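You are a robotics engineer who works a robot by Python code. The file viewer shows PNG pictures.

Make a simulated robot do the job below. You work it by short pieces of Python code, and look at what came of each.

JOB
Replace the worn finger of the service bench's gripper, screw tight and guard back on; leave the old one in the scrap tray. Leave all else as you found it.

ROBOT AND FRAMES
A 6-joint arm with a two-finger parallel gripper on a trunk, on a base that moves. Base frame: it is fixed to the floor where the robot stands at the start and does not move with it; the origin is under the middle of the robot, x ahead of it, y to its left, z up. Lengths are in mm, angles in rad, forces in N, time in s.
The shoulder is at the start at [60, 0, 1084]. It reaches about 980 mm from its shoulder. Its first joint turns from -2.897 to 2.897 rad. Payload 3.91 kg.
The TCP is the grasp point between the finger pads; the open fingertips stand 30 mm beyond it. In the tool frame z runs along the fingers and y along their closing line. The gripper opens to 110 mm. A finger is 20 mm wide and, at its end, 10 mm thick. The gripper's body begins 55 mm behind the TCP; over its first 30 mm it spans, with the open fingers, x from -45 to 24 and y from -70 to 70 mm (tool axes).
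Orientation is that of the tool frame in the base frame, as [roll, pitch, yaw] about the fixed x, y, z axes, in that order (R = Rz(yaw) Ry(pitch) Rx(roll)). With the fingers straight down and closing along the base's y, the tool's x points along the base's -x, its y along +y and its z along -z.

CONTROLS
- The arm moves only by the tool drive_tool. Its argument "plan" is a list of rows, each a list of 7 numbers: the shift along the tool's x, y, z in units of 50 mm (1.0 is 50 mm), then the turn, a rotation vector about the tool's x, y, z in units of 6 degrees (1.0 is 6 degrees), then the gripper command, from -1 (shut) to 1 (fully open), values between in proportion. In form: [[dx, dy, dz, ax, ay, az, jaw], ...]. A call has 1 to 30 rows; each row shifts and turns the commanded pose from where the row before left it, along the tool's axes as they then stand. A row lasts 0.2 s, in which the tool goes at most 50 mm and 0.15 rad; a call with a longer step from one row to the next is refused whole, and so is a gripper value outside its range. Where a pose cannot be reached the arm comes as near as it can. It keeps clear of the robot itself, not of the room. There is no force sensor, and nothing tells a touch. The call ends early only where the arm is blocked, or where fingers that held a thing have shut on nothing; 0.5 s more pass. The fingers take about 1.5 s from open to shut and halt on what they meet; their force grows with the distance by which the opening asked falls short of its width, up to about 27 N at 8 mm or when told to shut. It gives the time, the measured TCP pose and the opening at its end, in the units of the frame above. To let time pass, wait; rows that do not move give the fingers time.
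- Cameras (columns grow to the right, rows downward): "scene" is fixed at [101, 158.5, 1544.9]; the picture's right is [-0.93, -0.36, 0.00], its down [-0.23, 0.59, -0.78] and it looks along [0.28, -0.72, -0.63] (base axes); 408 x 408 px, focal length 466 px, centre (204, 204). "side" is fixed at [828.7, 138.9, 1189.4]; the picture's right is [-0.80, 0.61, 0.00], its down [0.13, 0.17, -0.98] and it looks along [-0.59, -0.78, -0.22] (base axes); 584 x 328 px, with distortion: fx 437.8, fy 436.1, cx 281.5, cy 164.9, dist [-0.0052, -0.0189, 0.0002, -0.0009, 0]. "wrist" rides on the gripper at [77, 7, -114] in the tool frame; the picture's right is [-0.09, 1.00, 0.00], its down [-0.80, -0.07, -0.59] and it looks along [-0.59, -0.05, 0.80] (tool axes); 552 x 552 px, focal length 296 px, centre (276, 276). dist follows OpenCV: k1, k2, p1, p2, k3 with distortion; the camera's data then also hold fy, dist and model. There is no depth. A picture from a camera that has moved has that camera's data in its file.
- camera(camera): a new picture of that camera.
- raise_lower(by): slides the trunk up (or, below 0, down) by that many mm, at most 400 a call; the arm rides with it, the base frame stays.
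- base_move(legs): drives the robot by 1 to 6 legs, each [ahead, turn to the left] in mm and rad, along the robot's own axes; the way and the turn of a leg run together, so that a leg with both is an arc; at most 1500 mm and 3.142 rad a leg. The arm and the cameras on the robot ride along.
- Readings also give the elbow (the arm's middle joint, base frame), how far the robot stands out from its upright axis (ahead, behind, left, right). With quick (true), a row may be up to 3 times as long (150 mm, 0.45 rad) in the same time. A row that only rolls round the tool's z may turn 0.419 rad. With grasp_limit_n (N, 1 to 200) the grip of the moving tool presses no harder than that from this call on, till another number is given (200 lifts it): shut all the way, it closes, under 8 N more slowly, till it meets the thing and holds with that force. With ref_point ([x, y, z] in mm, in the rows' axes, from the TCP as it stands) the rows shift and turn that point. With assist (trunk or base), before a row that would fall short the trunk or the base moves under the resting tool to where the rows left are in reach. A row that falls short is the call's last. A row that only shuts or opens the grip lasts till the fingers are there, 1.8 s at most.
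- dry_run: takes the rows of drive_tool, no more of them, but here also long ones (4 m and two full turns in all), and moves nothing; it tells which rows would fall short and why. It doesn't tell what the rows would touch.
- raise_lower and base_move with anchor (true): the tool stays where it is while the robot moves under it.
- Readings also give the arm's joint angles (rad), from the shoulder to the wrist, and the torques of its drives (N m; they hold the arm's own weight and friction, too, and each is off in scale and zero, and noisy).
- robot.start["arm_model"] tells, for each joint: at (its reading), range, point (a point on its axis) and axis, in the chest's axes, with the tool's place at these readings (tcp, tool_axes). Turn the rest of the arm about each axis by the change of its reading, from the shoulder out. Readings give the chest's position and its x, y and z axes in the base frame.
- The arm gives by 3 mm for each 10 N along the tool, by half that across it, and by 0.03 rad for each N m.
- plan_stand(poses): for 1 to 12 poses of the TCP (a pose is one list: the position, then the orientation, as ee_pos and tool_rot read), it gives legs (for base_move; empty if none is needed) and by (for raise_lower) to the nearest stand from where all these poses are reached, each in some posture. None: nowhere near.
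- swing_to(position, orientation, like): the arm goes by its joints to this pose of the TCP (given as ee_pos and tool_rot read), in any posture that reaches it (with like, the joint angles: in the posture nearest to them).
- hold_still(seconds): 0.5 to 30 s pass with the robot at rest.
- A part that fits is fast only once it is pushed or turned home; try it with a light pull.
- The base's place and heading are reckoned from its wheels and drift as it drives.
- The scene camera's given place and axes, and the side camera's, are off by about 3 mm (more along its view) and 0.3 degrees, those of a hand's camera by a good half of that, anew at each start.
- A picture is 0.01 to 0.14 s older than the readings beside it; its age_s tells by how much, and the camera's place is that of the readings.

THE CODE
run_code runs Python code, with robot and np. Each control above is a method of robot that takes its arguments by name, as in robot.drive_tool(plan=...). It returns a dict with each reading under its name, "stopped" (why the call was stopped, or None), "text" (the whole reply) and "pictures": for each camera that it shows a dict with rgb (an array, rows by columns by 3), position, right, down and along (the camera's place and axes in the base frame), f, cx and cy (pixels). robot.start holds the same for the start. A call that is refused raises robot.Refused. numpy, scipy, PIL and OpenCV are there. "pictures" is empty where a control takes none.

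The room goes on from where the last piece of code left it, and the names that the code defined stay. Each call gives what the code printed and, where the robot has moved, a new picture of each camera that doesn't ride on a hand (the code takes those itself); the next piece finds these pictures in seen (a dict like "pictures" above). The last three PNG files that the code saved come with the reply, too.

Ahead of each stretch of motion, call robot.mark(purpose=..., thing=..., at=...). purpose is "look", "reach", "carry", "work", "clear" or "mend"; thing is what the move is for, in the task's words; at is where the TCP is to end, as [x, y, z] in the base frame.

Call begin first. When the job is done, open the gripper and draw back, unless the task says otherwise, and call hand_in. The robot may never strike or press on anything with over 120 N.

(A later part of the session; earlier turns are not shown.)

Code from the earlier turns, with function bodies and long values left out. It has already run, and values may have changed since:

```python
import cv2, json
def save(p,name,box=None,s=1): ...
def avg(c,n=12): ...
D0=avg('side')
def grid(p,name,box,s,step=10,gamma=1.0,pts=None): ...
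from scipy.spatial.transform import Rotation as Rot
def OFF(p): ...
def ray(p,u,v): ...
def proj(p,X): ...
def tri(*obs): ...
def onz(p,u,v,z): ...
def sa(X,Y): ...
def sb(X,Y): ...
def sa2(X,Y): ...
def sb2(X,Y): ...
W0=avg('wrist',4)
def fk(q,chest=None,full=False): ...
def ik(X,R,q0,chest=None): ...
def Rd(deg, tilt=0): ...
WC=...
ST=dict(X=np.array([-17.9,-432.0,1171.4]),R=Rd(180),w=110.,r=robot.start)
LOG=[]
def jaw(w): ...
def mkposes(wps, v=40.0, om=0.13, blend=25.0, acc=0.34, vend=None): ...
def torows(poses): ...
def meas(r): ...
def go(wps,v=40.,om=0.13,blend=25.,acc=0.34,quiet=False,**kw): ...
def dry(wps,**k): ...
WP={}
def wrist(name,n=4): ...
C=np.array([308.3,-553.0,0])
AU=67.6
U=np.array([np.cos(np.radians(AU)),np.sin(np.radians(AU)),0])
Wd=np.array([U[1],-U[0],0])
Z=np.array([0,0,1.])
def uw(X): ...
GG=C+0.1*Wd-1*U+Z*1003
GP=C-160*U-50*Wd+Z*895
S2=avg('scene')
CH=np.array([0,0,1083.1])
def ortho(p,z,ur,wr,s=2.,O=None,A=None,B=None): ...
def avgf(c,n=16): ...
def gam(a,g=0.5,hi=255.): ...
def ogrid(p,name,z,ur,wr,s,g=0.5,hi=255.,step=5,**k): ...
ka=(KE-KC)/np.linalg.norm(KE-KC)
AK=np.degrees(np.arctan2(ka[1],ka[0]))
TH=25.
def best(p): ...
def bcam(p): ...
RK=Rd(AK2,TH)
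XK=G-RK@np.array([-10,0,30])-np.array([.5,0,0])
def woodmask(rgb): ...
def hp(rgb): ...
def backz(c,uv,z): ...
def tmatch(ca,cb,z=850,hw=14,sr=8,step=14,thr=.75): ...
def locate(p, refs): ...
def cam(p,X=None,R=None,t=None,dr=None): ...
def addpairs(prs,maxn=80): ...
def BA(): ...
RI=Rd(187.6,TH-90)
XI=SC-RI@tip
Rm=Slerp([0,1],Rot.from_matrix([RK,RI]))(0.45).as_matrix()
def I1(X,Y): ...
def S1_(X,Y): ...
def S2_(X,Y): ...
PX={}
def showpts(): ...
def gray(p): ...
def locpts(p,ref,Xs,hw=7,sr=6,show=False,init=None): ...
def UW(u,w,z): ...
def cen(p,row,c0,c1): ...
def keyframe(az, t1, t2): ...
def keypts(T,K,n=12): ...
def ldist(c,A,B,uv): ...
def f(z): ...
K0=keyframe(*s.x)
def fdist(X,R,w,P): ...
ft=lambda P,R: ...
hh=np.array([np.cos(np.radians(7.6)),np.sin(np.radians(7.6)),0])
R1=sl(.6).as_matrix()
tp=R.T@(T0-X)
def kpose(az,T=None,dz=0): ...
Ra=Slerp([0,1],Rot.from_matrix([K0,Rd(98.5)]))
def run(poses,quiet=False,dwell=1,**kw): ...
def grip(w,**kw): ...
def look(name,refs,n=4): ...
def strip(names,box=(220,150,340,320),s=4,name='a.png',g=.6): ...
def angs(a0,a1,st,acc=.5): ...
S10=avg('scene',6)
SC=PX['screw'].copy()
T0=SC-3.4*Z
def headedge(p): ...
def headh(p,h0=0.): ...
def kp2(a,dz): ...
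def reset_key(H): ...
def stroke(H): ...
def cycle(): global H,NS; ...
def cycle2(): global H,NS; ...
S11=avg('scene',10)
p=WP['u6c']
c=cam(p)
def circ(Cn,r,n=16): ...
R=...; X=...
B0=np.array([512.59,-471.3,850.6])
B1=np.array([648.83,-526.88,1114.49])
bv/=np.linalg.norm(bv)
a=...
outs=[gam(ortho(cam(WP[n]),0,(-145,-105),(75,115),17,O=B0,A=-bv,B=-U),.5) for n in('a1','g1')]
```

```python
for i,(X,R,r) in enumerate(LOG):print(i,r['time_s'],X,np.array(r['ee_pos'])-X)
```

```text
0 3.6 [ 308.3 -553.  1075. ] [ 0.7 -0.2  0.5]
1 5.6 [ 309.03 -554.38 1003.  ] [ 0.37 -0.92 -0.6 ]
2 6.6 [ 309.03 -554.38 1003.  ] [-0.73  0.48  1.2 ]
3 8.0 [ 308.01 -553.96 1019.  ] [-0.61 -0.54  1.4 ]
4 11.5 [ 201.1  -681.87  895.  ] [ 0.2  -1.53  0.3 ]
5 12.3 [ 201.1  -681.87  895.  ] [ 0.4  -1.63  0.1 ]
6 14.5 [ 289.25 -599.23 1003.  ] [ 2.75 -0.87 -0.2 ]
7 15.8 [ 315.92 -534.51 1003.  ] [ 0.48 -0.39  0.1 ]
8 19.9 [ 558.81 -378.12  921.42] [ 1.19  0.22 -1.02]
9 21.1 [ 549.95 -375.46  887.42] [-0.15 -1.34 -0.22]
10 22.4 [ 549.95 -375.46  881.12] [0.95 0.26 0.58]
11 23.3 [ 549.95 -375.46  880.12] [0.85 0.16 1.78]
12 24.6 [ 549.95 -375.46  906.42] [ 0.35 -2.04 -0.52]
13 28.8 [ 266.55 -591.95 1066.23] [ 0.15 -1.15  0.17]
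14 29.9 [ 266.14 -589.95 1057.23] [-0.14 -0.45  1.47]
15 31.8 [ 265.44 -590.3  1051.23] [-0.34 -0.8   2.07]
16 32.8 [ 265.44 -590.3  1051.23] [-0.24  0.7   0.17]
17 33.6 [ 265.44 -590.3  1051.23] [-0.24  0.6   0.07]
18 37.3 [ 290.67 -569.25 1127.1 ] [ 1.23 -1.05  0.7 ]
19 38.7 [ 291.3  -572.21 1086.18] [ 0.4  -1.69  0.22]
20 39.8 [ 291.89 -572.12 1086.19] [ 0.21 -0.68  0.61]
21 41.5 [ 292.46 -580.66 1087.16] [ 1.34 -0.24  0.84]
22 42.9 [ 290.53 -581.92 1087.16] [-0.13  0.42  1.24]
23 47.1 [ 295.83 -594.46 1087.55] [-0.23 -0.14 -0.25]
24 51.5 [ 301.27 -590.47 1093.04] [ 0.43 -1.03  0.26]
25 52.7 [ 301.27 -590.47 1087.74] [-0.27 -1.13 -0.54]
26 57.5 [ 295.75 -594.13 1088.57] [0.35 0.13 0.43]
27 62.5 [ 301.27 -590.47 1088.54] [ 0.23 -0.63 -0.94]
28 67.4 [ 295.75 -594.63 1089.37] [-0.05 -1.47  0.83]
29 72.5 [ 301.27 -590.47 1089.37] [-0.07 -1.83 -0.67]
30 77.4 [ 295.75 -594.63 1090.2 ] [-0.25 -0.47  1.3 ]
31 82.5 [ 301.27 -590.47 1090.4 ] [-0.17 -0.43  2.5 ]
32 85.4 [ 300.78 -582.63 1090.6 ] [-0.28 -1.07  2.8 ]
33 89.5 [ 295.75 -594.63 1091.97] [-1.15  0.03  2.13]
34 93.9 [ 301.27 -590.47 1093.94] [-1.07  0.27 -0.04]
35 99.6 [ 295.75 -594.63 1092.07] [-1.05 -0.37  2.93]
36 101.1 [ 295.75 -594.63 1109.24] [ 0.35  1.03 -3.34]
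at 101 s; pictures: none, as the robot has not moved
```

```python
keep=dict(ST);L=lambda i:LOG[i][0];LR=lambda i:LOG[i][1]
def kq(i,az_end,tipa,dz_end):
    base=L(i)+Rd(az_end)@tipa-Z*dz_end
    return lambda a,dz:(base+Z*dz-Rd(a)@tipa,Rd(a),0),base
RK0=Rd(AK,TH)
t21=np.array([tp[0],0,tp[2]]);k21,b21=kq(21,113.5,t21,-.5);t23=np.array([-7.6,0,tp[2]]);k23,_=kq(23,275,t23,-.5+142/360)
rs=lambda H:[kp2(271,H+1),kp2(269,H+4),kp2(268,H+6.5)]+[kp2(a,H+6.5-1.2*(268-a)/299) for a in angs(268,-31,22,.3)]+[kp2(-31,H+d) for d in(4.8,4,2.8,1.4,0)]
sk=lambda H:[kp2(a,H+.83*(a+31)/306) for a in angs(-31,275,16,.3)]
gen={0:lambda:mkposes([(C+Z*1130-30*Wd,Rd(AU+180),75),(L(0),)],v=45,blend=50),1:lambda:mkposes([(L(1),)],v=30),3:lambda:mkposes([(L(3),)],v=6),
4:lambda:mkposes([(GG+Z*100,),(GP*[1,1,0]+Z*1095,),(GP+Z*14,),(GP,)],v=[25,42,42,7],blend=25),
6:lambda:mkposes([(GP+Z*70,),(C-115*U+Z*1003,),(C-50*U+Z*1003,)],v=35,blend=25),7:lambda:mkposes([(L(7),)],v=35),
8:lambda:mkposes([(C+65*U+Z*1062,),(L(8)+Z*35-15*ka,RK0,24),(L(8),)],v=45,om=.145,blend=35),9:lambda:mkposes([(L(9),RK)],v=20),10:lambda:mkposes([(L(10),)],v=4),
12:lambda:mkposes([(L(12),)],v=12),13:lambda:mkposes([(np.array([450,-415,1085.]),Rm),(XI+Z*62-8*U,RI),(XI+Z*38-2*U,),(XI+Z*8,)],v=[45,45,22,12],om=.14,blend=60),
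14:lambda:mkposes([(L(14),)],v=6),15:lambda:[(L(15)+Z*(6-d),RI,0) for d in (.6,1.4,2.2,3,4,5,6)],
18:lambda:mkposes([(L(17)-28*RI[:,2],RI),(ft((C-36.82*U+1.26*Wd)+Z*1106-32*hh+[0,6,0],R1),R1),(L(18),K0,20)],v=30,om=.145,blend=20),19:lambda:mkposes([(L(19),)],v=20),
21:lambda:[(b21-Ra(t).as_matrix()@t21,Ra(t).as_matrix(),0) for t in(.35,.75,1)]+[k21(98.5+a,-.5) for a in (3,7,11,15)],22:lambda:[k21(a,-.5) for a in (117,121,125,129,133)],
23:lambda:[k23(a,-.5+(a-133)/360) for a in angs(133,275,8.4)],
24:lambda:[kpose(271,dz=1.5),kpose(269,dz=4.5),kpose(268,dz=7)]+[kpose(a,dz=7-1.2*(268-a)/299) for a in angs(268,-31,22,.3)],25:lambda:[kpose(-31,dz=d) for d in (4.8,3.5,2,.5)],
26:lambda:[kpose(a,dz=.5+.83*(a+31)/306) for a in angs(-31,275,16,.3)],27:lambda:rs(1.3),28:lambda:sk(1.3),29:lambda:rs(2.13),30:lambda:sk(2.13),31:lambda:rs(3.16),
32:lambda:[kp2(a,4.16) for a in angs(-31,35,6,.5)[:-1]]+[kp2(35,3.36)],33:lambda:[kp2(a,4.06+.67*(a-35)/240) for a in angs(35,275,16,.3)],
34:lambda:[kp2(275,7.4),kp2(275,10.4)]+[kp2(a,10.7-1.8*(275-a)/306) for a in angs(275,-31,22,.3)]+[kp2(-31,7.7),kp2(-31,6.7)],
35:lambda:[kp2(a,3.9+np.interp(a,[-31,45,100],[2.7,1.4,.1])+.83*(a+31)/306) for a in np.r_[np.arange(-27,50,8.),angs(45,275,16,.5)]],36:lambda:mkposes([kp2(275,22)],v=8)}
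ROWS=[];ST.update(X=np.array([-17.9,-432.0,1171.4]),R=Rd(180))
for i in range(37):
    ROWS.append(np.array(torows(gen[i]() if i in gen else [(L(i),LR(i),0)])));ST.update(X=L(i),R=LR(i))
ST.update(keep)
def replay(fn):
    X=np.array([-17.9,-432.0,1171.4]);R=Rd(180);out=[]
    for rows in ROWS:
        for r in rows:
            r=fn(r[:6].copy());X=X+R@r[:3]*50;R=R@Rot.from_rotvec(np.radians(r[3:]*6)).as_matrix()
        out.append((X,R))
    return out
def dbn(r,t):
    if np.linalg.norm(r[:3])<t:r[:3]=0
    return r
hy={'exact':lambda r:r,'r2':lambda r:np.round(r,2),'r3':lambda r:np.round(r,3),'db.01':lambda r:r*(np.abs(r)>=.01),'db.002':lambda r:r*(np.abs(r)>=.002),'0.1mm':lambda r:np.round(r*500)/500}
free=[0,1,3,4,6,7,8,9,12,13,14,16,18,19,24,36]
for k,fn in hy.items():
    o=replay(fn);E=np.array([np.array(LOG[i][2]['ee_pos'])-o[i][0] for i in range(37)]);Er=np.array([np.degrees(Rot.from_matrix(meas(LOG[i][2])[1]@o[i][1].T).as_rotvec()) for i in range(37)])
    print(k,'sd',E[free].std(0),Er[free].std(0),'\n  z',E[21:,2])
```

```text
exact sd [0.75 0.82 1.06] [0.1  0.07 0.12] 
  z [ 0.84  1.24 -0.25  0.26 -0.54  0.43 -0.94  0.83 -0.67  1.3   2.5   2.8   2.13 -0.04  2.93 -3.34]
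r2 sd [1.32 1.89 1.92] [0.14 0.16 0.31] 
  z [-0.38  0.03 -1.11 -1.63 -2.23 -0.41 -2.83 -0.21 -2.73  0.09  0.47  0.99  1.19 -3.03 -0.42 -7.02]
r3 sd [0.76 0.79 1.08] [0.1  0.07 0.12] 
  z [ 0.78  1.17  0.08  0.78 -0.02  0.78 -0.37  1.23 -0.07  1.73  3.13  3.43  2.63  0.18  2.88 -3.37]
db.01 sd [1.86 2.55 2.57] [0.1  0.08 0.11] 
  z [ -1.51  -1.11  -2.22  -2.9   -3.7   -1.91  -4.46  -1.87  -4.56  -1.77  -1.76  -1.45  -1.49  -5.14  -4.06 -10.33]
db.002 sd [0.79 0.96 1.27] [0.1  0.07 0.11] 
  z [ 0.81  1.21  0.11 -0.57 -1.37  0.43 -2.14  0.46 -2.24  0.56  0.56  0.86  0.84 -1.51  1.9  -4.37]
0.1mm sd [0.81 0.82 0.68] [0.1  0.07 0.15] 
  z [ 0.79  1.19  0.1   0.79 -0.01  1.8   0.59  3.2   1.89  4.7   6.09  6.39  6.4   3.89  7.2   1.1 ]
at 101 s; pictures: none, as the robot has not moved
```

```python
def q01(r,rq):
    r[:3]=np.round(r[:3]*500)/500
    if rq: r[3:]=np.round(r[3:]*6/rq)*rq/6
    return r
for rq in (0,np.degrees(.001),.1,np.degrees(.0001),.01):
    o=replay(lambda r:q01(r,rq));Er=np.array([np.degrees(Rot.from_matrix(meas(LOG[i][2])[1]@o[i][1].T).as_rotvec()) for i in range(37)])
    print(round(rq,4),Er[free].std(0),Er[free].mean(0),Er[21:,2])
o=replay(lambda r:q01(r,np.degrees(.001)))
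for n,i in dict(g1=0,g2=1,g4=3,g6=5,s1=6,s2=7,k1=8,k2=9,k5=12,i1=13,i2=14,i4=16,a1=18,a2=19,b1=24,u6c=36).items():
    print(n,WP[n]['pose'][0]-o[i][0],np.degrees(Rot.from_matrix(WP[n]['pose'][1]@o[i][1].T).as_rotvec()),np.array(LOG[i][2]['ee_pos'])-o[i][0])
```

```text
0 [0.1  0.07 0.12] [-0.01  0.09  0.05] [-0.17 -0.02  0.14  0.17 -0.17  0.14 -0.11  0.14 -0.11 -0.43 -0.29 -0.45 -0.6  -0.51 -0.94 -0.31]
0.0573 [0.13 0.11 0.16] [-0.03  0.06  0.22] [-0.24 -0.13 -0.17 -0.07 -0.41  0.4   0.22  0.97  0.79  0.97  1.19  0.9   0.34  0.5  -0.46  0.17]
0.1 [0.39 0.3  0.29] [-0.47  0.36 -0.36] [-0.59 -0.44 -1.08 -0.85 -1.19 -0.88 -0.94 -0.68 -0.74 -1.05 -0.71 -0.87 -1.03 -0.34 -0.37  0.26]
0.0057 [0.11 0.08 0.13] [-0.04  0.09  0.01] [-0.2  -0.05  0.1   0.11 -0.23  0.08 -0.2   0.05 -0.22 -0.54 -0.42 -0.58 -0.73 -0.65 -1.05 -0.42]
0.01 [0.1  0.08 0.08] [-0.01  0.05  0.07] [-0.25 -0.1   0.1   0.19 -0.15  0.2   0.01  0.3   0.11 -0.17  0.03 -0.13 -0.24 -0.13 -0.52  0.11]
g1 [0.87 0.68 0.11] [0.06 0.02 0.27] [0.76 0.19 0.3 ]
g2 [ 0.81 -0.3  -0.28] [-0.04  0.02  0.3 ] [ 0.4  -0.62 -0.7 ]
g4 [0.97 0.45 0.43] [0.03 0.05 0.25] [-0.68 -0.2   1.2 ]
g6 [ 0.09 -1.84 -0.46] [0.01 0.05 0.29] [ 0.66 -1.53 -0.  ]
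s1 [ 1.35 -1.26 -1.7 ] [0.02 0.07 0.24] [ 2.92 -0.74 -0.4 ]
s2 [ 0.62  0.45 -0.4 ] [-0.16  0.13  0.31] [ 0.52 -0.21 -0.1 ]
k1 [ 0.61  0.62 -0.22] [-0.15 -0.04  0.24] [ 1.16  1.44 -0.66]
k2 [0.77 0.18 0.97] [-0.1  -0.12  0.56] [-0.06 -0.18  0.06]
k5 [ 1.26  0.17 -0.  ] [-0.16 -0.1   0.57] [ 0.45 -0.93 -0.16]
i1 [ 1.58 -1.64  1.55] [0.03 0.08 0.25] [ 1.03 -1.54 -0.05]
i2 [ 1.92 -1.12  1.24] [0.04 0.09 0.28] [ 0.77 -0.79  1.21]
i4 [ 0.65 -0.64 -0.04] [-0.15  0.28  0.26] [ 0.78  0.43 -0.21]
a1 [ 1.71 -1.13  0.9 ] [-0.22  0.05 -0.03] [ 2.39 -1.45  0.41]
a2 [ 1.08 -1.16 -0.43] [-0.1   0.23  0.04] [ 1.47 -2.21  0.02]
b1 [ 2.41 -0.98  0.22] [-0.    0.1  -0.02] [ 1.43 -1.33  0.7 ]
u6c [ 1.49 -1.29  0.83] [ 0.04 -0.1   0.24] [ 2.15 -0.91  1.  ]
at 101 s; pictures: none, as the robot has not moved
```

```python
def torows(poses,track=False):
    X,R=ST['X'].copy(),ST['R'].copy();rows=[]
    for x,r,w in poses:
        d=np.round(R.T@(x-X),1);a=np.round(np.degrees(Rot.from_matrix(R.T@r).as_rotvec()),2)
        rows.append([*map(float,d/50),*map(float,a/6),jaw(w)]);X=X+R@d;R=R@Rot.from_rotvec(np.radians(a)).as_matrix()
    return (rows,X,R) if track else rows
def _run(poses,quiet=False,**kw):
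    while poses:
        ch,poses=poses[:30],poses[30:]
        rows,Xc,Rc=torows(ch,True)
        r=robot.drive_tool(plan=rows,**kw);ROWS.append(np.array(rows))
        ST.update(X=Xc,R=Rc,w=ch[-1][2],r=r)
        X,R=meas(r);LOG.append((ST['X'].copy(),ST['R'].copy(),{k:v for k,v in r.items() if k!='pictures'}))
        if not quiet or r['stopped']:
            print('t',r['time_s'],'pos',X,'err',X-ST['X'],'rot err deg',np.degrees(Rot.from_matrix(R@ST['R'].T).as_rotvec()),'w',r['width'],'\n   q',r['joint angles'],'tq',r['joint torques'])
        if r['stopped']:
            print('STOPPED',r['text']);ST.update(X=X,R=R);raise RuntimeError('stopped')
    return r
def sync(p,rot=False):
    ST['X']=p['pose'][0].copy()
    if rot: ST['R']=p['pose'][1].copy()
D10=avg('side',10);X,R=WP['u6c']['pose']
for row in range(128,148,2):
    u=cen(D10,row,270,280)-1.05;o,d=ray(D10,u,row);o=R.T@(o-X);d=R.T@d;print(row,round(u,2),o+d*(0.1-o[1])/d[1])
c0=cam(WP['u6c'],np.zeros(3),np.eye(3))
for u,v in[(277,196.8),(276.7,201.4)]:
    o,d=ray(c0,u,v);print(o+d*(95.1-o[2])/d[2])
save(np.hstack([gam(WP[n]['rgb'][185:215,262:292],.8,90) for n in('b1','u6b','u6c')]),'a.png',None,16)
```

```text
128 273.75 [-7.73  0.1  39.15]
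130 273.79 [-7.84  0.1  43.32]
132 273.82 [-7.91  0.1  47.5 ]
134 273.84 [-7.96  0.1  51.7 ]
136 273.83 [-7.89  0.1  55.91]
138 273.84 [-7.91  0.1  60.12]
140 273.87 [-7.97  0.1  64.34]
142 273.88 [-8.    0.1  68.56]
144 273.93 [-8.12  0.1  72.79]
146 273.94 [-8.13  0.1  77.03]
[-4.88  0.7  95.1 ]
[-8.35  0.19 95.1 ]
at 101 s; pictures: a.png
```

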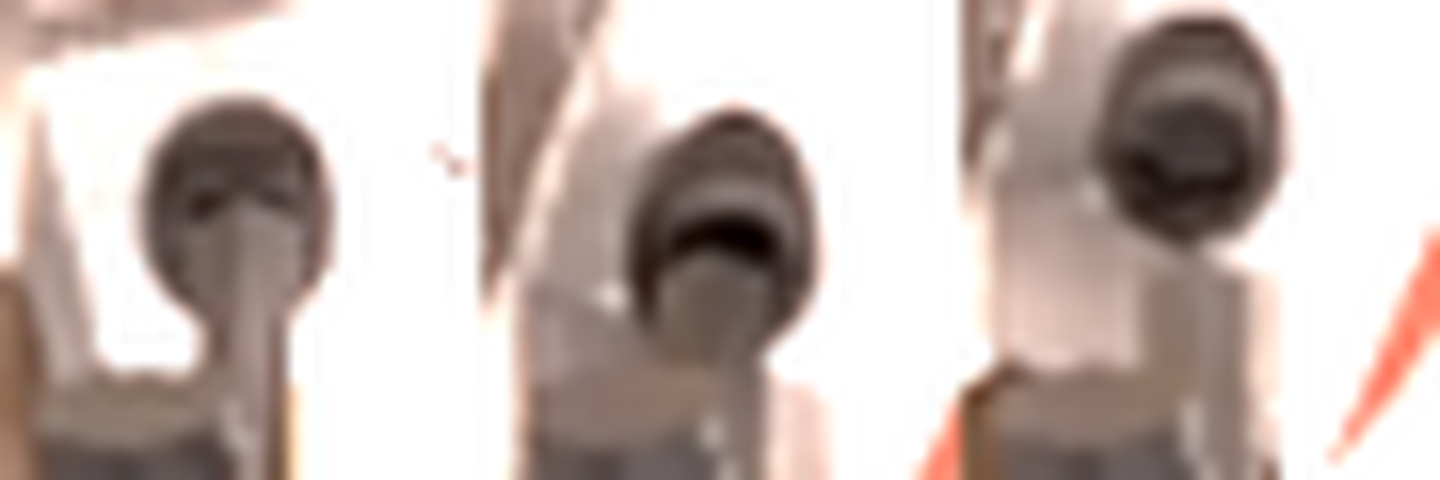

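```python
pts=[X+R@np.array(v) for v in[(-8.4,0,70),(-8.4,0,45),(10,-2.5,30),(-10,-2.5,30),(-10,2.5,30),(10,-12.5,28),(-10,12.5,28),(-6,0,2),(27,0,2)]]
grid(D10,'a.png',(255,100,295,155),18,gamma=0.6,pts=proj(D10,pts)+[1.05,.6],step=5)
a=np.hstack([gam(s['rgb'][115:185,232:265],.6) for s in(S10,S11)]);save(a,'b.png',None,14)
strip(['a3','b1','u5b','u6c'],(255,190,297,285),9,'c.png',g=.5)
```

```text
at 101 s; pictures: a.png, b.png, c.png
```

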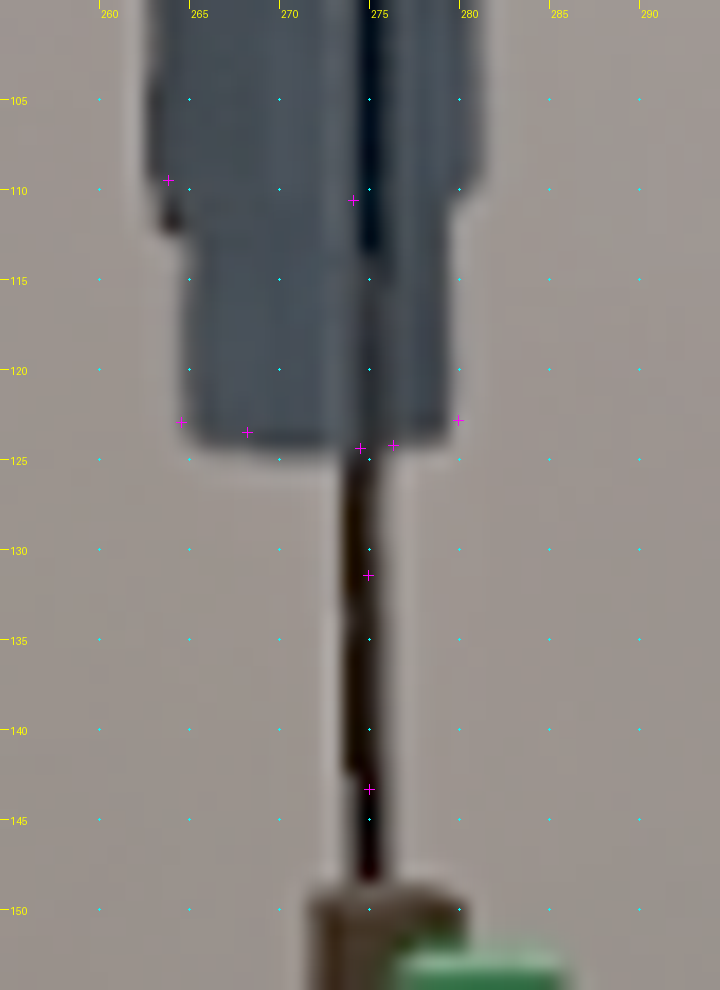

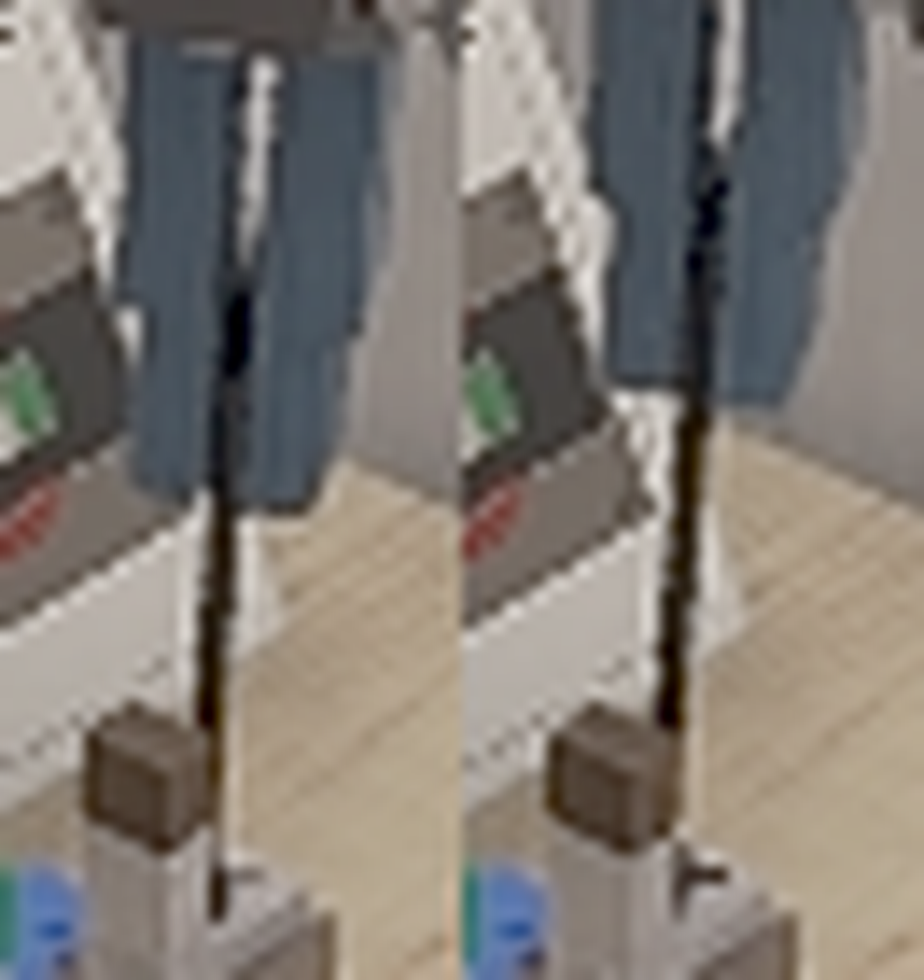

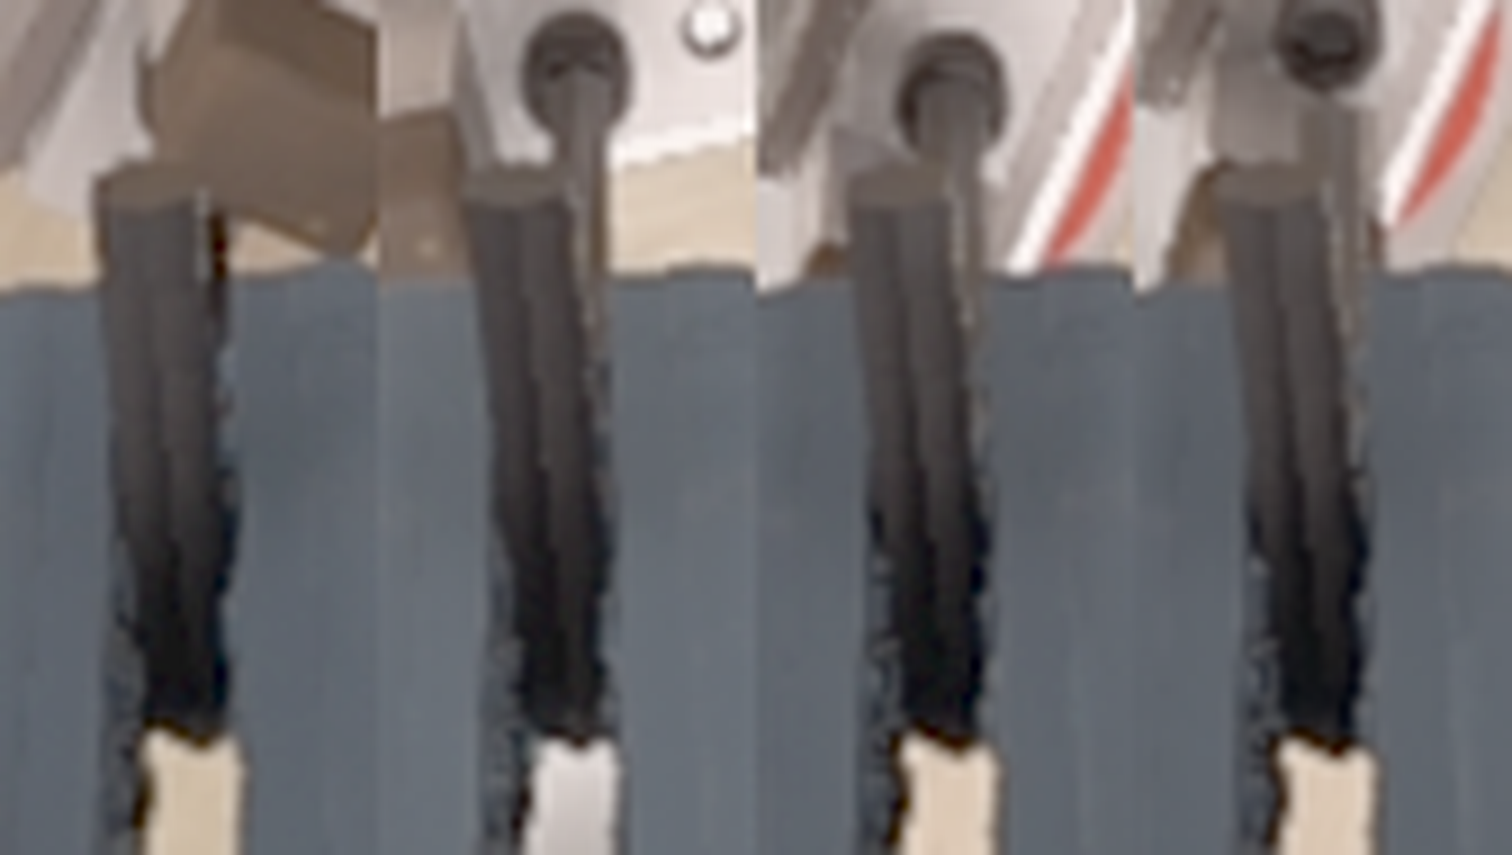

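```python
sync(WP['u6c'],True)
TIPA=np.array([-10.1,0.1,94.4]);KT=2.0;OFFS=np.zeros(3)
def kp(az,dz,T=None):
    R=Rd(az,KT);return ((T0 if T is None else T)+OFFS+Z*dz-R@TIPA,R,0)
H=4.5
robot.mark(purpose='work',thing='screw',at=list(kp(-31,H)[0]))
run([kp(a,18-(18-H-5.2)*(275-a)/306) for a in angs(275,-31,22,.3)],dwell=2,quick=True)
p=look('u7a',['b1'],6);p['rgb']=avgf('wrist',16);X,R=p['pose'];print('tip-T0',X+R@TIPA-T0,'head',headh(p,H))
grid(p,'a.png',(260,180,297,215),26,gamma=0.5,step=5,pts=proj(cam(p),circ(SC+H*Z,5)+[SC+H*Z,PX['dowel'],X+R@(TIPA+[2.89,0,0])]))
```

```text
t 105.1 pos [ 300.9 -591.2 1095.6] err [-0.28 -0.54 -1.03] rot err deg [ 0.12  0.13 -0.23] w 4.6 
   q [1.189, 0.641, 0.0, 1.25, 0.021, 1.223, 2.491] tq [0.12, -25.62, -1.03, -10.51, -0.2, -0.06, -0.25]
u7a cam in tool [  76.73    6.77 -114.61]
n 245 res px 0.03757396651018042 d [ 2.   -0.01  0.24 -0.01  0.14 -0.09]
   vs cmd [ 1.94 -0.41 -0.58] [ 0.01  0.21 -0.26] age 0.109
tip-T0 [ 1.6  -0.33  9.14] head (3.73, 0.24)
at 105 s; pictures: scene, side, a.png
```

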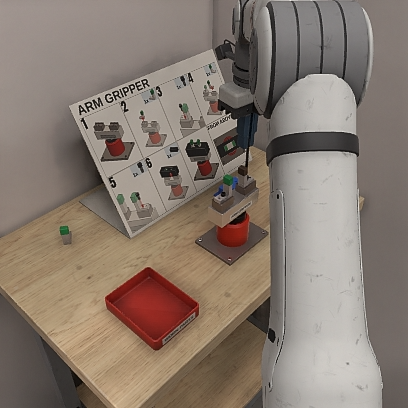

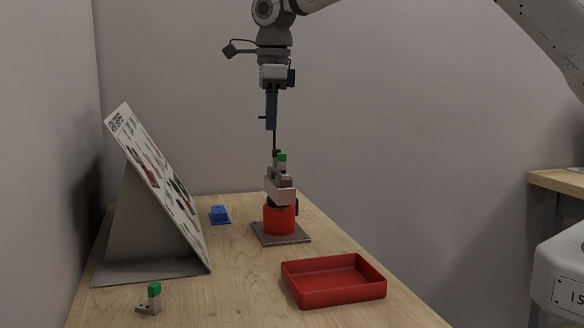

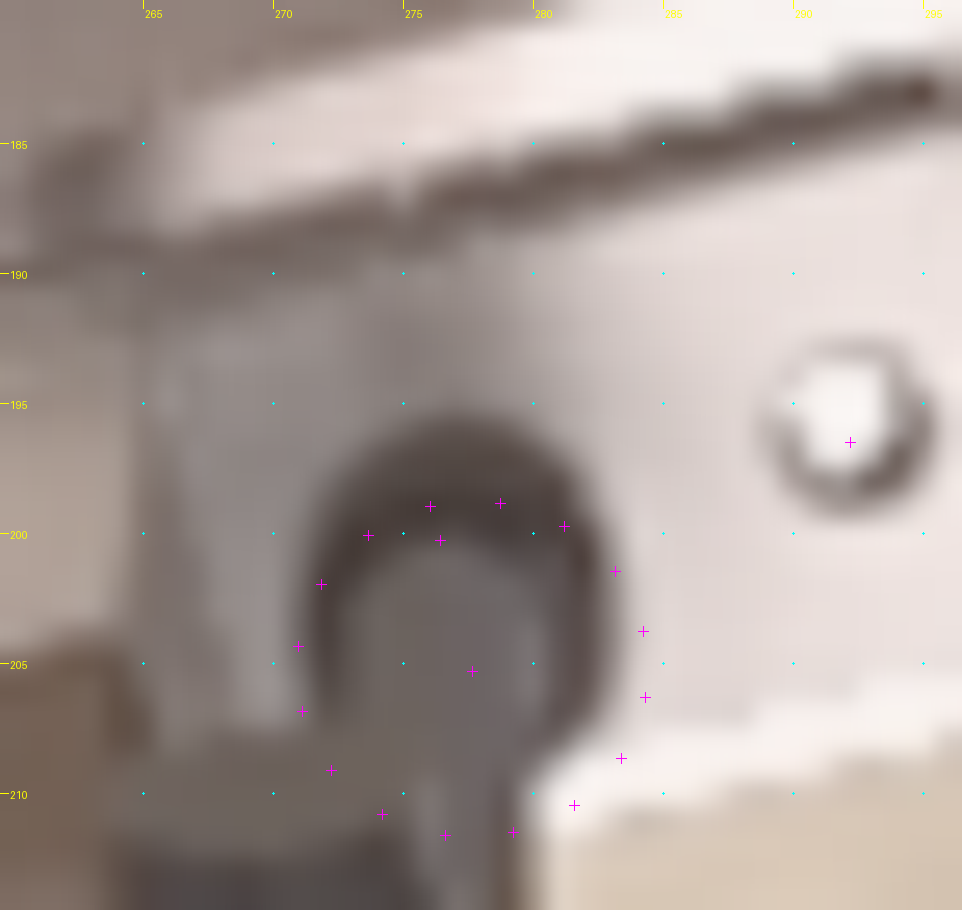

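```python
OFFS=np.array([-1.2,.1,.55])
robot.mark(purpose='work',thing='screw',at=list(kp(275,H+.8)[0]))
A=np.r_[np.arange(-27,50,8.),angs(45,275,16,.5)]
def kp(az,dz,T=None):
    R=Rd(az,KT);return ((T0 if T is None else T)+OFFS+np.array([.6,0,0])*np.clip((az+31)/306,0,1)+Z*dz-R@TIPA,R,0)
run([kp(-31,H+4.2),kp(-31,H+3.4),kp(-31,H+2.8)]+[kp(a,H+np.interp(a,[-31,45,100],[2.7,1.3,.1])+.83*(a+31)/306) for a in A],dwell=1,quick=True)
p=look('u7b',['a6'],10);X,R=p['pose'];print('tip-T0',X+R@TIPA-T0,'head',headh(p,H))
strip(['u5b','u6b','u7b'],(255,175,300,225),10,g=.5)
```

```text
t 111.2 pos [ 295.6 -593.6 1094.6] err [0.22 0.39 1.67] rot err deg [-0.13  0.14  0.2 ] w 4.6 
   q [1.189, 0.641, 0.0, 1.257, -0.014, 1.21, -2.845] tq [-0.25, -23.66, -0.5, -8.22, -0.08, 0.26, -0.26]
u7b cam in tool [  77.29    5.94 -112.1 ]
n 100 res px 0.06317656355031431 d [ 0.18 -0.29  0.35  0.02  0.   -0.71]
   vs cmd [ 0.78 -0.1   0.96] [-0.09  0.12 -0.5 ] age 0.125
tip-T0 [ 0.02 -0.19  6.94] head (5.75, -0.17)
at 111 s; pictures: scene, side, a.png
```

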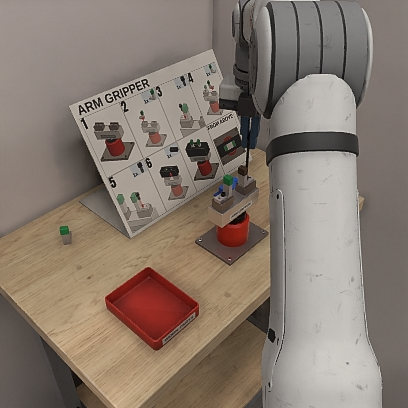

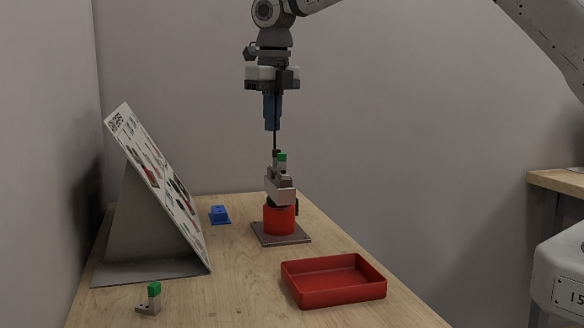

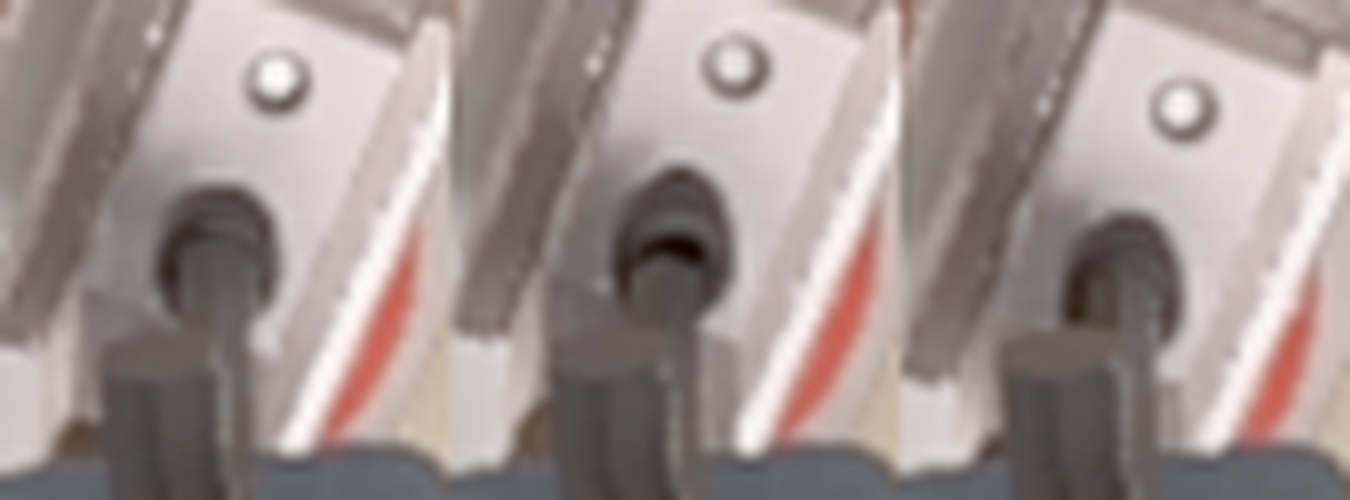

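```python
def blob(p,X,r=9):
    q=proj(cam(p),X)[0];u,v=np.round(q).astype(int)
    a=np.asarray(p['rgb'],float)[max(v-r,0):v+r+1,u-r:u+r+1,2];bg=np.median(np.r_[a[-1],a[:,0],a[:,-1]]);m=np.clip((bg*.8-a)/(bg*.25),0,1)
    n,lab=cv2.connectedComponents((m>0).astype(np.uint8));k=np.argmax([m[lab==i].sum() for i in range(n)]);m=m*(lab==k)
    vv,uu=np.mgrid[max(v-r,0):v+r+1,u-r:u+r+1];return (m*uu).sum()/m.sum(),(m*vv).sum()/m.sum(),m.sum()
h1=onz(cam(WP['s1']),279/2.5-.5,260/2.5-.5,872);h2=onz(cam(WP['s1']),227/2.5-.5,115/2.5-.5,872)
ob=[(n,*blob(WP[n],h1,r)) for n,r in(('s1',9),('g1',9),('g2',10),('g4',10),('g6',9),('a3',5))];print(ob)
H1,e=tri(*[(cam(WP[n]),u,v) for n,u,v,_ in ob]);print(uw(H1),e)
H2=onz(cam(WP['s1']),*blob(WP['s1'],h2,10)[:2],H1[2]);print(uw(H2))
a=[ogrid(cam(WP[n]),None,H1[2],(-170,-85),(-135,-85),10,g=.7) for n in('s1','g6')];save(np.hstack(a),'a.png')
print(ik(H2+Z*100,Rd(247.6),ST['r']['joint angles'],CH))
```

```text
[('s1', np.float64(111.40146715571856), np.float64(103.88062687562521), np.float64(88.85925925925926)), ('g1', np.float64(124.49324324324327), np.float64(17.95128022759602), np.float64(80.34285714285714)), ('g2', np.float64(79.99867620577213), np.float64(10.015077626904171), np.float64(145.72340425531917)), ('g4', np.float64(90.8165451230629), np.float64(11.312898814949863), np.float64(125.37142857142857)), ('g6', np.float64(31.645049687154945), np.float64(331.45601766654397), np.float64(64.6904761904762)), ('a3', np.float64(325.8972563859981), np.float64(236.73245033112585), np.float64(15.20863309352518))]
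[-110.73  111.58  874.88] [0.04 0.15 0.17 0.11 0.04 0.21]
[-142.86  111.56  874.88]
(array([ 1.18,  1.35,  0.  ,  0.2 ,  0.  ,  1.55, -2.36]), np.float64(12.612111566744328))
at 111 s; pictures: a.png
```

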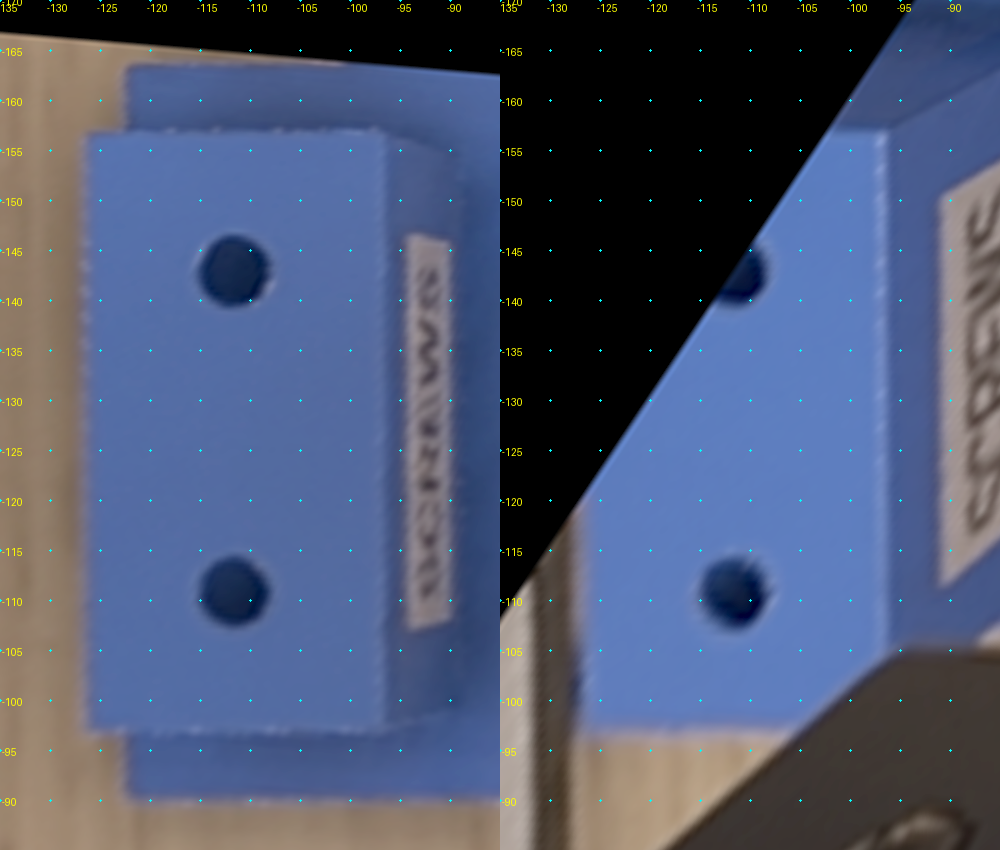

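```python
def pose6(X,R):return [*map(float,X),*map(float,Rot.from_matrix(R).as_euler('xyz'))]
ps=[pose6(*kp(247.6,15,H2)[:2]),pose6(H1+Z*60,Rd(247.6)),pose6([632,-411,905],Rd(305.7)),pose6(XK,RK),pose6(XI,RI)]
print(robot.plan_stand(poses=ps)['text'])
print('other bench corner',onz(D0,527,172,850),onz(D0,527,172,900))
for n,(u,v),z in[('leg foot',(670,366),0),('leg foot',(390,277),0),('shelf',(678,402),200),('shelf',(378,312),200),('shelf',(678,402),300),('base',(690,320),250),('base',(720,336),250),('base',(930,312),250),('base',(690,320),320),('base',(720,336),320),('torso',(965,445),800),('torso',(1050,510),950)]:
    X=onz(W0,u/2,v/2,z);print(n,X,uw(X))
def ikb(X,R,q,b=(58.5,-11.6,-.39)):
    Rb=Rot.from_euler('z',b[2]).as_matrix();return ik(Rb.T@(np.array(X)-[b[0],b[1],0]),Rb.T@R,q,CH)
q=[.8,.7,0,1.2,0,1.2,-2.4]
for X,R in[kp(247.6,15,H2)[:2],(H1+Z*40,Rd(247.6)),([632,-411,905],Rd(305.7)),(XI,RI),(GP,Rd(247.6))]:print(ikb(X,R,q))
```

```text
legs: [[0.0, -1.571], [225.0, 0.0], [0.0, 1.309]]
by: 0.0
other bench corner [-677.   -485.69  850.  ] [-455.18 -393.68  900.  ]
leg foot [ 374.84 -203.78    0.  ] [348.23 -71.55   0.  ]
leg foot [ 142.47 -769.89    0.  ] [-263.72  -70.66    0.  ]
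shelf [ 373.75 -220.83  200.  ] [332.05 -66.07 200.  ]
shelf [ 159.77 -751.45  200.  ] [-240.08  -61.7   200.  ]
shelf [ 330.72 -239.66  300.  ] [298.24 -98.68 300.  ]
base [ 207.84 -215.56  250.  ] [ 273.69 -221.47  250.  ]
base [ 239.14 -163.01  250.  ] [ 334.21 -212.55  250.  ]
base [230.75 184.35 250.  ] [ 652.16 -352.69  250.  ]
base [ 187.48 -229.74  320.  ] [ 252.83 -234.89  320.  ]
base [ 216.67 -180.74  320.  ] [ 309.26 -226.58  320.  ]
torso [179.62 -74.76 800.  ] [ 393.11 -301.21  800.  ]
torso [ 149.85 -110.7   950.  ] [ 348.54 -315.04  950.  ]
(array([ 0.84,  1.05,  0.  ,  0.77, -0.02,  1.29, -2.41]), np.float64(3.128321952042665e-13))
(array([ 0.81,  1.04,  0.  ,  1.  ,  0.  ,  1.1 , -2.38]), np.float64(3.299193460011618e-13))
(array([ 0.24,  0.87,  0.  ,  1.39, -0.  ,  0.89, -2.82]), np.float64(6.06767201937989e-11))
(array([ 1.24,  0.69,  0.  ,  1.62,  1.13,  1.41, -2.32]), np.float64(4.5285560211817946e-13))
(array([ 1.05,  0.91,  0.  ,  1.33,  0.  ,  0.9 , -2.62]), np.float64(2.337187904910752e-11))
at 111 s; pictures: scene, side
```

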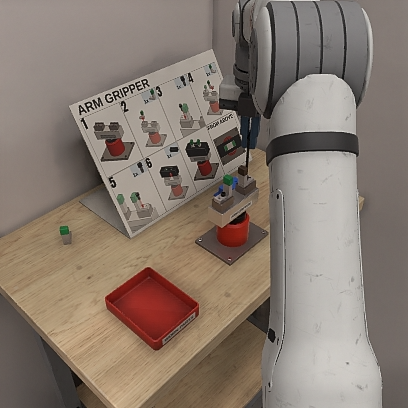

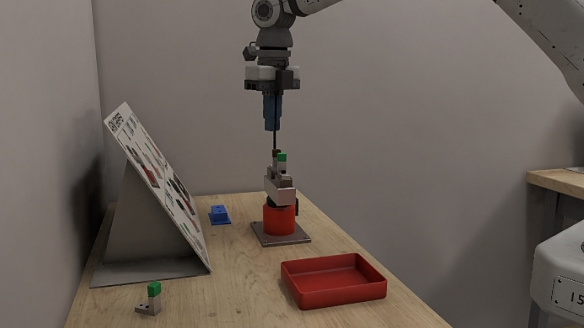

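```python
robot.mark(purpose='carry',thing='hex key',at=list(kp(247.6,-14,H2)[0]))
go([kp(275,40),kp(255,0,UW(-95,45,1030))],v=[14,35],blend=20)
r=robot.base_move(legs=[[60,-0.39]],anchor=True);print(r['text'])
ST['r']=r;ST['X'],ST['R']=meas(r)
```

```text
t 113.4 pos [ 312.1 -664.3 1122.9] err [ 0.7   0.2  -2.38] rot err deg [0.08 0.08 0.03] w 4.6 
   q [1.204, 0.885, 0.0, 0.733, -0.021, 1.496, -2.512] tq [-0.15, -30.4, -0.67, -10.24, -0.25, -0.28, -0.28]
time_s: 117.6
ee_pos: [317.1, -662.1, 1124.5]
tool_rot: [3.141, -0.04, -1.826]
width: 4.6
joint angles: [0.883, 0.712, 0.0, 1.049, -0.024, 1.349, -2.571]
joint torques: [0.21, -27.93, -1.17, -9.78, -0.24, -0.29, -0.28]
elbow: [207.0, -299.2, 1361.1]
trunk travel left (down, up): [-509.0, 101.0]
robot x, y, heading: [60.4, -1.9, -0.378]
stands out: [538.0, 260.0, 263.0, 615.0]
chest position: [60.7, -2.1, 1084.2]
chest axes: [[0.93, -0.3675, 0.0001], [0.3675, 0.93, -0.0001], [0.0, 0.0001, 1.0]]
at 118 s; pictures: scene, side
```

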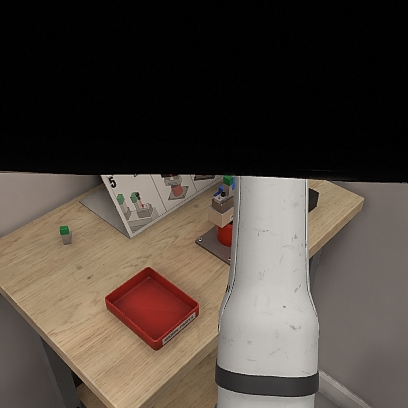

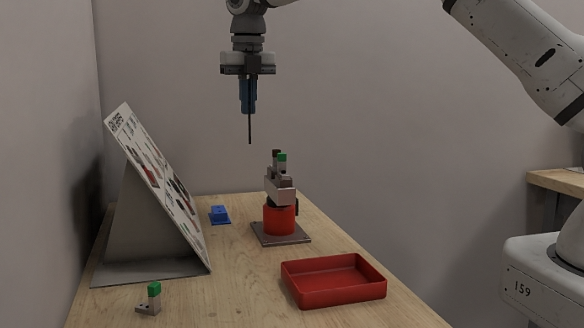

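```python
BASE=dict(c=np.array([61.1,-2.4,1083.1]),R=Rot.from_euler('z',-np.arcsin(.3675)).as_matrix(),dX=np.zeros(3),dR=np.eye(3))
_wrist=wrist
def wrist(name,n=4):
    p=_wrist(name,n);p['moved']=True;return p
_best=best
def best(p):
    if not p.get('moved'):return _best(p)
    X1,R1=fk(p['q'],np.zeros(3));X1=BASE['R']@X1+BASE['c'];R1=BASE['R']@R1;X2,R2=p['meas']
    R3=np.c_[p['right'],p['down'],p['along']]@np.c_[WC['right'],WC['down'],WC['along']].T
    R=Rot.from_matrix([R1,R2,R3]).mean().as_matrix();X3=p['position']-R@np.array([77,7,-114.]);X=(X1+X2+X3)/3
    return C+BASE['dR']@(X-C)+BASE['dX'],BASE['dR']@R
p=look('m1',['s1','g1','b1','a6'],6);X,R=p['pose'];X0_,R0_=best(p);print(p['meas'][0],X0_)
save(p,'a.png',(0,0,552,345),2.5)
D11=avg('side',6);grid(D11,'b.png',(230,90,270,150),16,gamma=0.6,pts=proj(D11,[X+R@TIPA,X+R@[-8,0,35]])+[1.05,.6],step=5)
```

```text
m1 cam in tool [  76.86    6.53 -113.11]
n 79 res px 0.05694421877301181 d [-8.18 -4.45  0.15 -0.03  0.05 -0.82]
   vs cmd [-8.2  -4.02 -0.42] [-0.02  0.1  -0.74] age 0.125
[ 317.1 -662.1 1124.5] [ 317.09 -661.67 1123.93]
at 118 s; pictures: a.png, b.png
```

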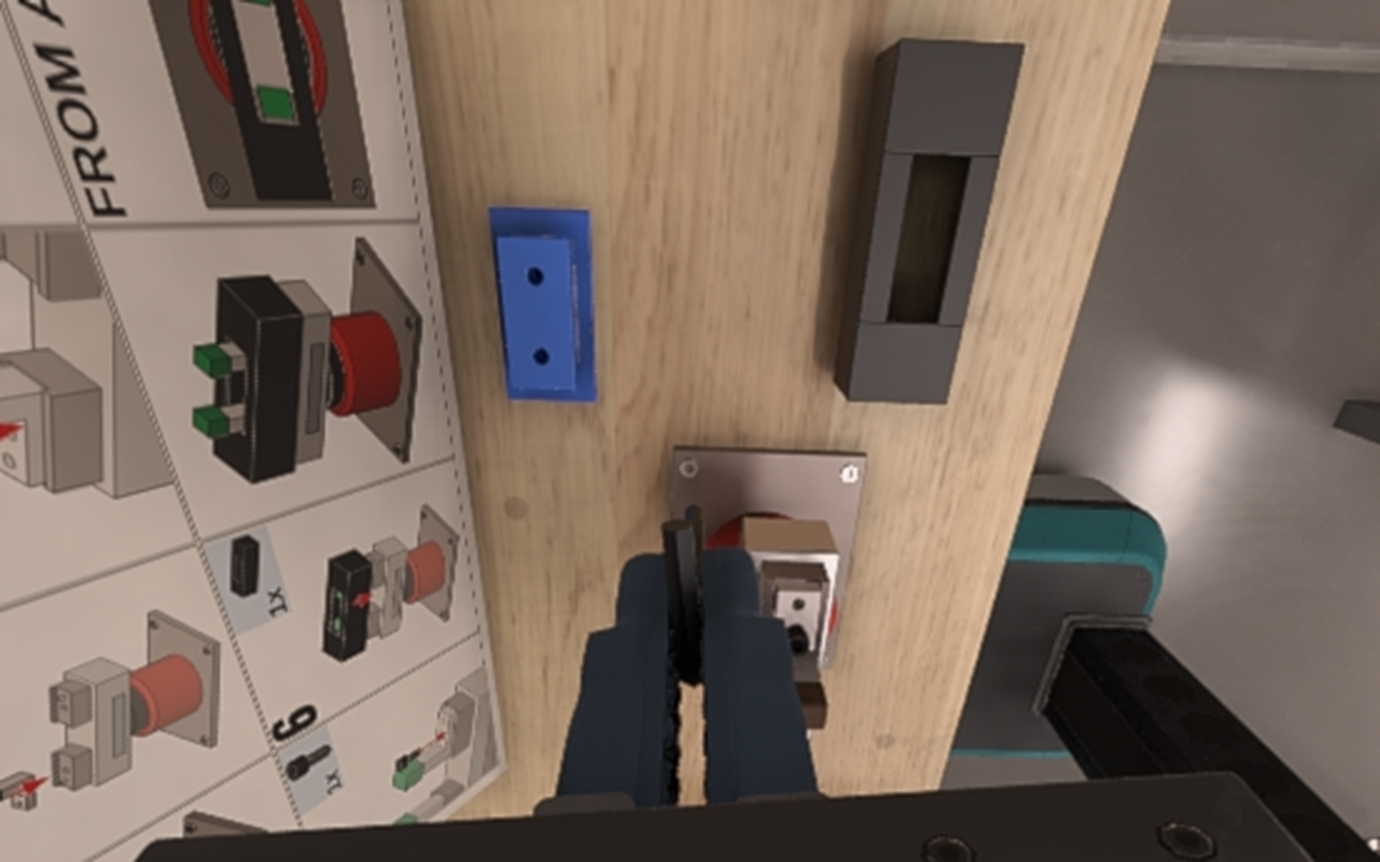

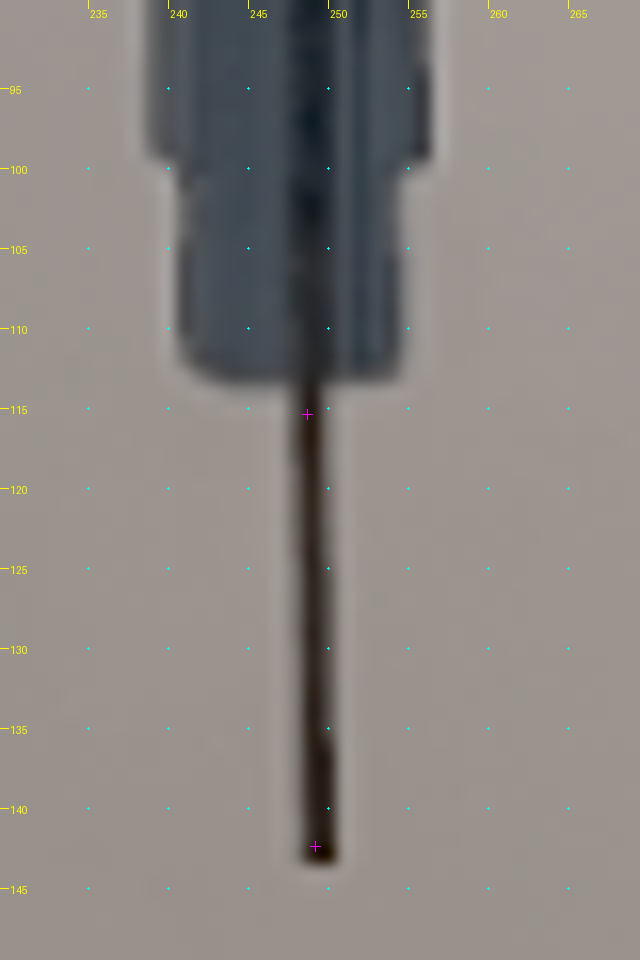

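```python
def fixbase(p):
    BASE['dX']=np.zeros(3);BASE['dR']=np.eye(3);Xr,Rr=best(p);X,R=p['pose']
    BASE['dR']=Rot.from_euler('z',Rot.from_matrix(R@Rr.T).as_rotvec()[2]).as_matrix();BASE['dX']=(X-(C+BASE['dR']@(Xr-C)))*[1,1,0]
fixbase(p);p['pose']=locate(p,[cam(WP[r]) for r in['s1','g1','b1','a6']]);fixbase(p);sync(p,True)
def measw(r):
    X,R=meas(r);return C+BASE['dR']@(X-C)+BASE['dX'],BASE['dR']@R
def AT(X): return [round(float(v),1) for v in C+BASE['dR'].T@(np.array(X)-C-BASE['dX'])]
def _run(poses,quiet=False,**kw):
    while poses:
        ch,poses=poses[:30],poses[30:]
        rows,Xc,Rc=torows(ch,True)
        r=robot.drive_tool(plan=rows,**kw);ROWS.append(np.array(rows))
        ST.update(X=Xc,R=Rc,w=ch[-1][2],r=r)
        X,R=measw(r);LOG.append((ST['X'].copy(),ST['R'].copy(),{k:v for k,v in r.items() if k!='pictures'}))
        if not quiet or r['stopped']:
            print('t',r['time_s'],'pos',X,'err',X-ST['X'],'rot err deg',np.degrees(Rot.from_matrix(R@ST['R'].T).as_rotvec()),'w',r['width'],'\n   q',r['joint angles'],'tq',r['joint torques'])
        if r['stopped']:
            print('STOPPED',r['text']);ST.update(X=X,R=R);raise RuntimeError('stopped')
    return r
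def kp(az,dz,T=None):
    R=Rd(az,KT);return ((T0 if T is None else T)+Z*dz-R@TIPA,R,0)
AX=AU+180
robot.mark(purpose='carry',thing='hex key',at=AT(kp(AX,-14,H2)[0]))
go([kp(AX,45,H2),kp(AX,8,H2)],v=[40,25],dwell=2)
p=look('m2',['m1','s1'],10);X,R=p['pose'];print('tip-H2',X+R@TIPA-H2)
grid(p,'a.png',(255,150,300,220),15,gamma=0.5,step=5,pts=proj(cam(p),circ(H2,3.5,8)+[X+R@(TIPA+[2.89,0,0])]))
save(p,'b.png',(0,0,552,345),2)
```

```text
n 333 res px 0.04846220730196649 d [ 0.16 -0.13  0.25 -0.03  0.09 -0.04]
t 119.5 pos [ 353.9  -731.36  977.4 ] err [-0.62  2.58 -0.22] rot err deg [ 0.05 -0.31 -0.01] w 4.6 
   q [0.852, 1.082, 0.0, 0.742, -0.019, 1.292, -2.417] tq [-0.41, -32.45, -0.92, -10.42, -0.35, -0.28, -0.15]
m2 cam in tool [  77.4     4.87 -113.31]
n 114 res px 0.04303509470950928 d [ 0.59 -1.43 -0.39 -0.    0.04  0.1 ]
   vs cmd [ 0.68  0.6  -1.08] [ 0.02 -0.27  0.09] age 0.125
tip-H2 [1.15 0.62 6.97]
at 120 s; pictures: scene, side, a.png, b.png
```

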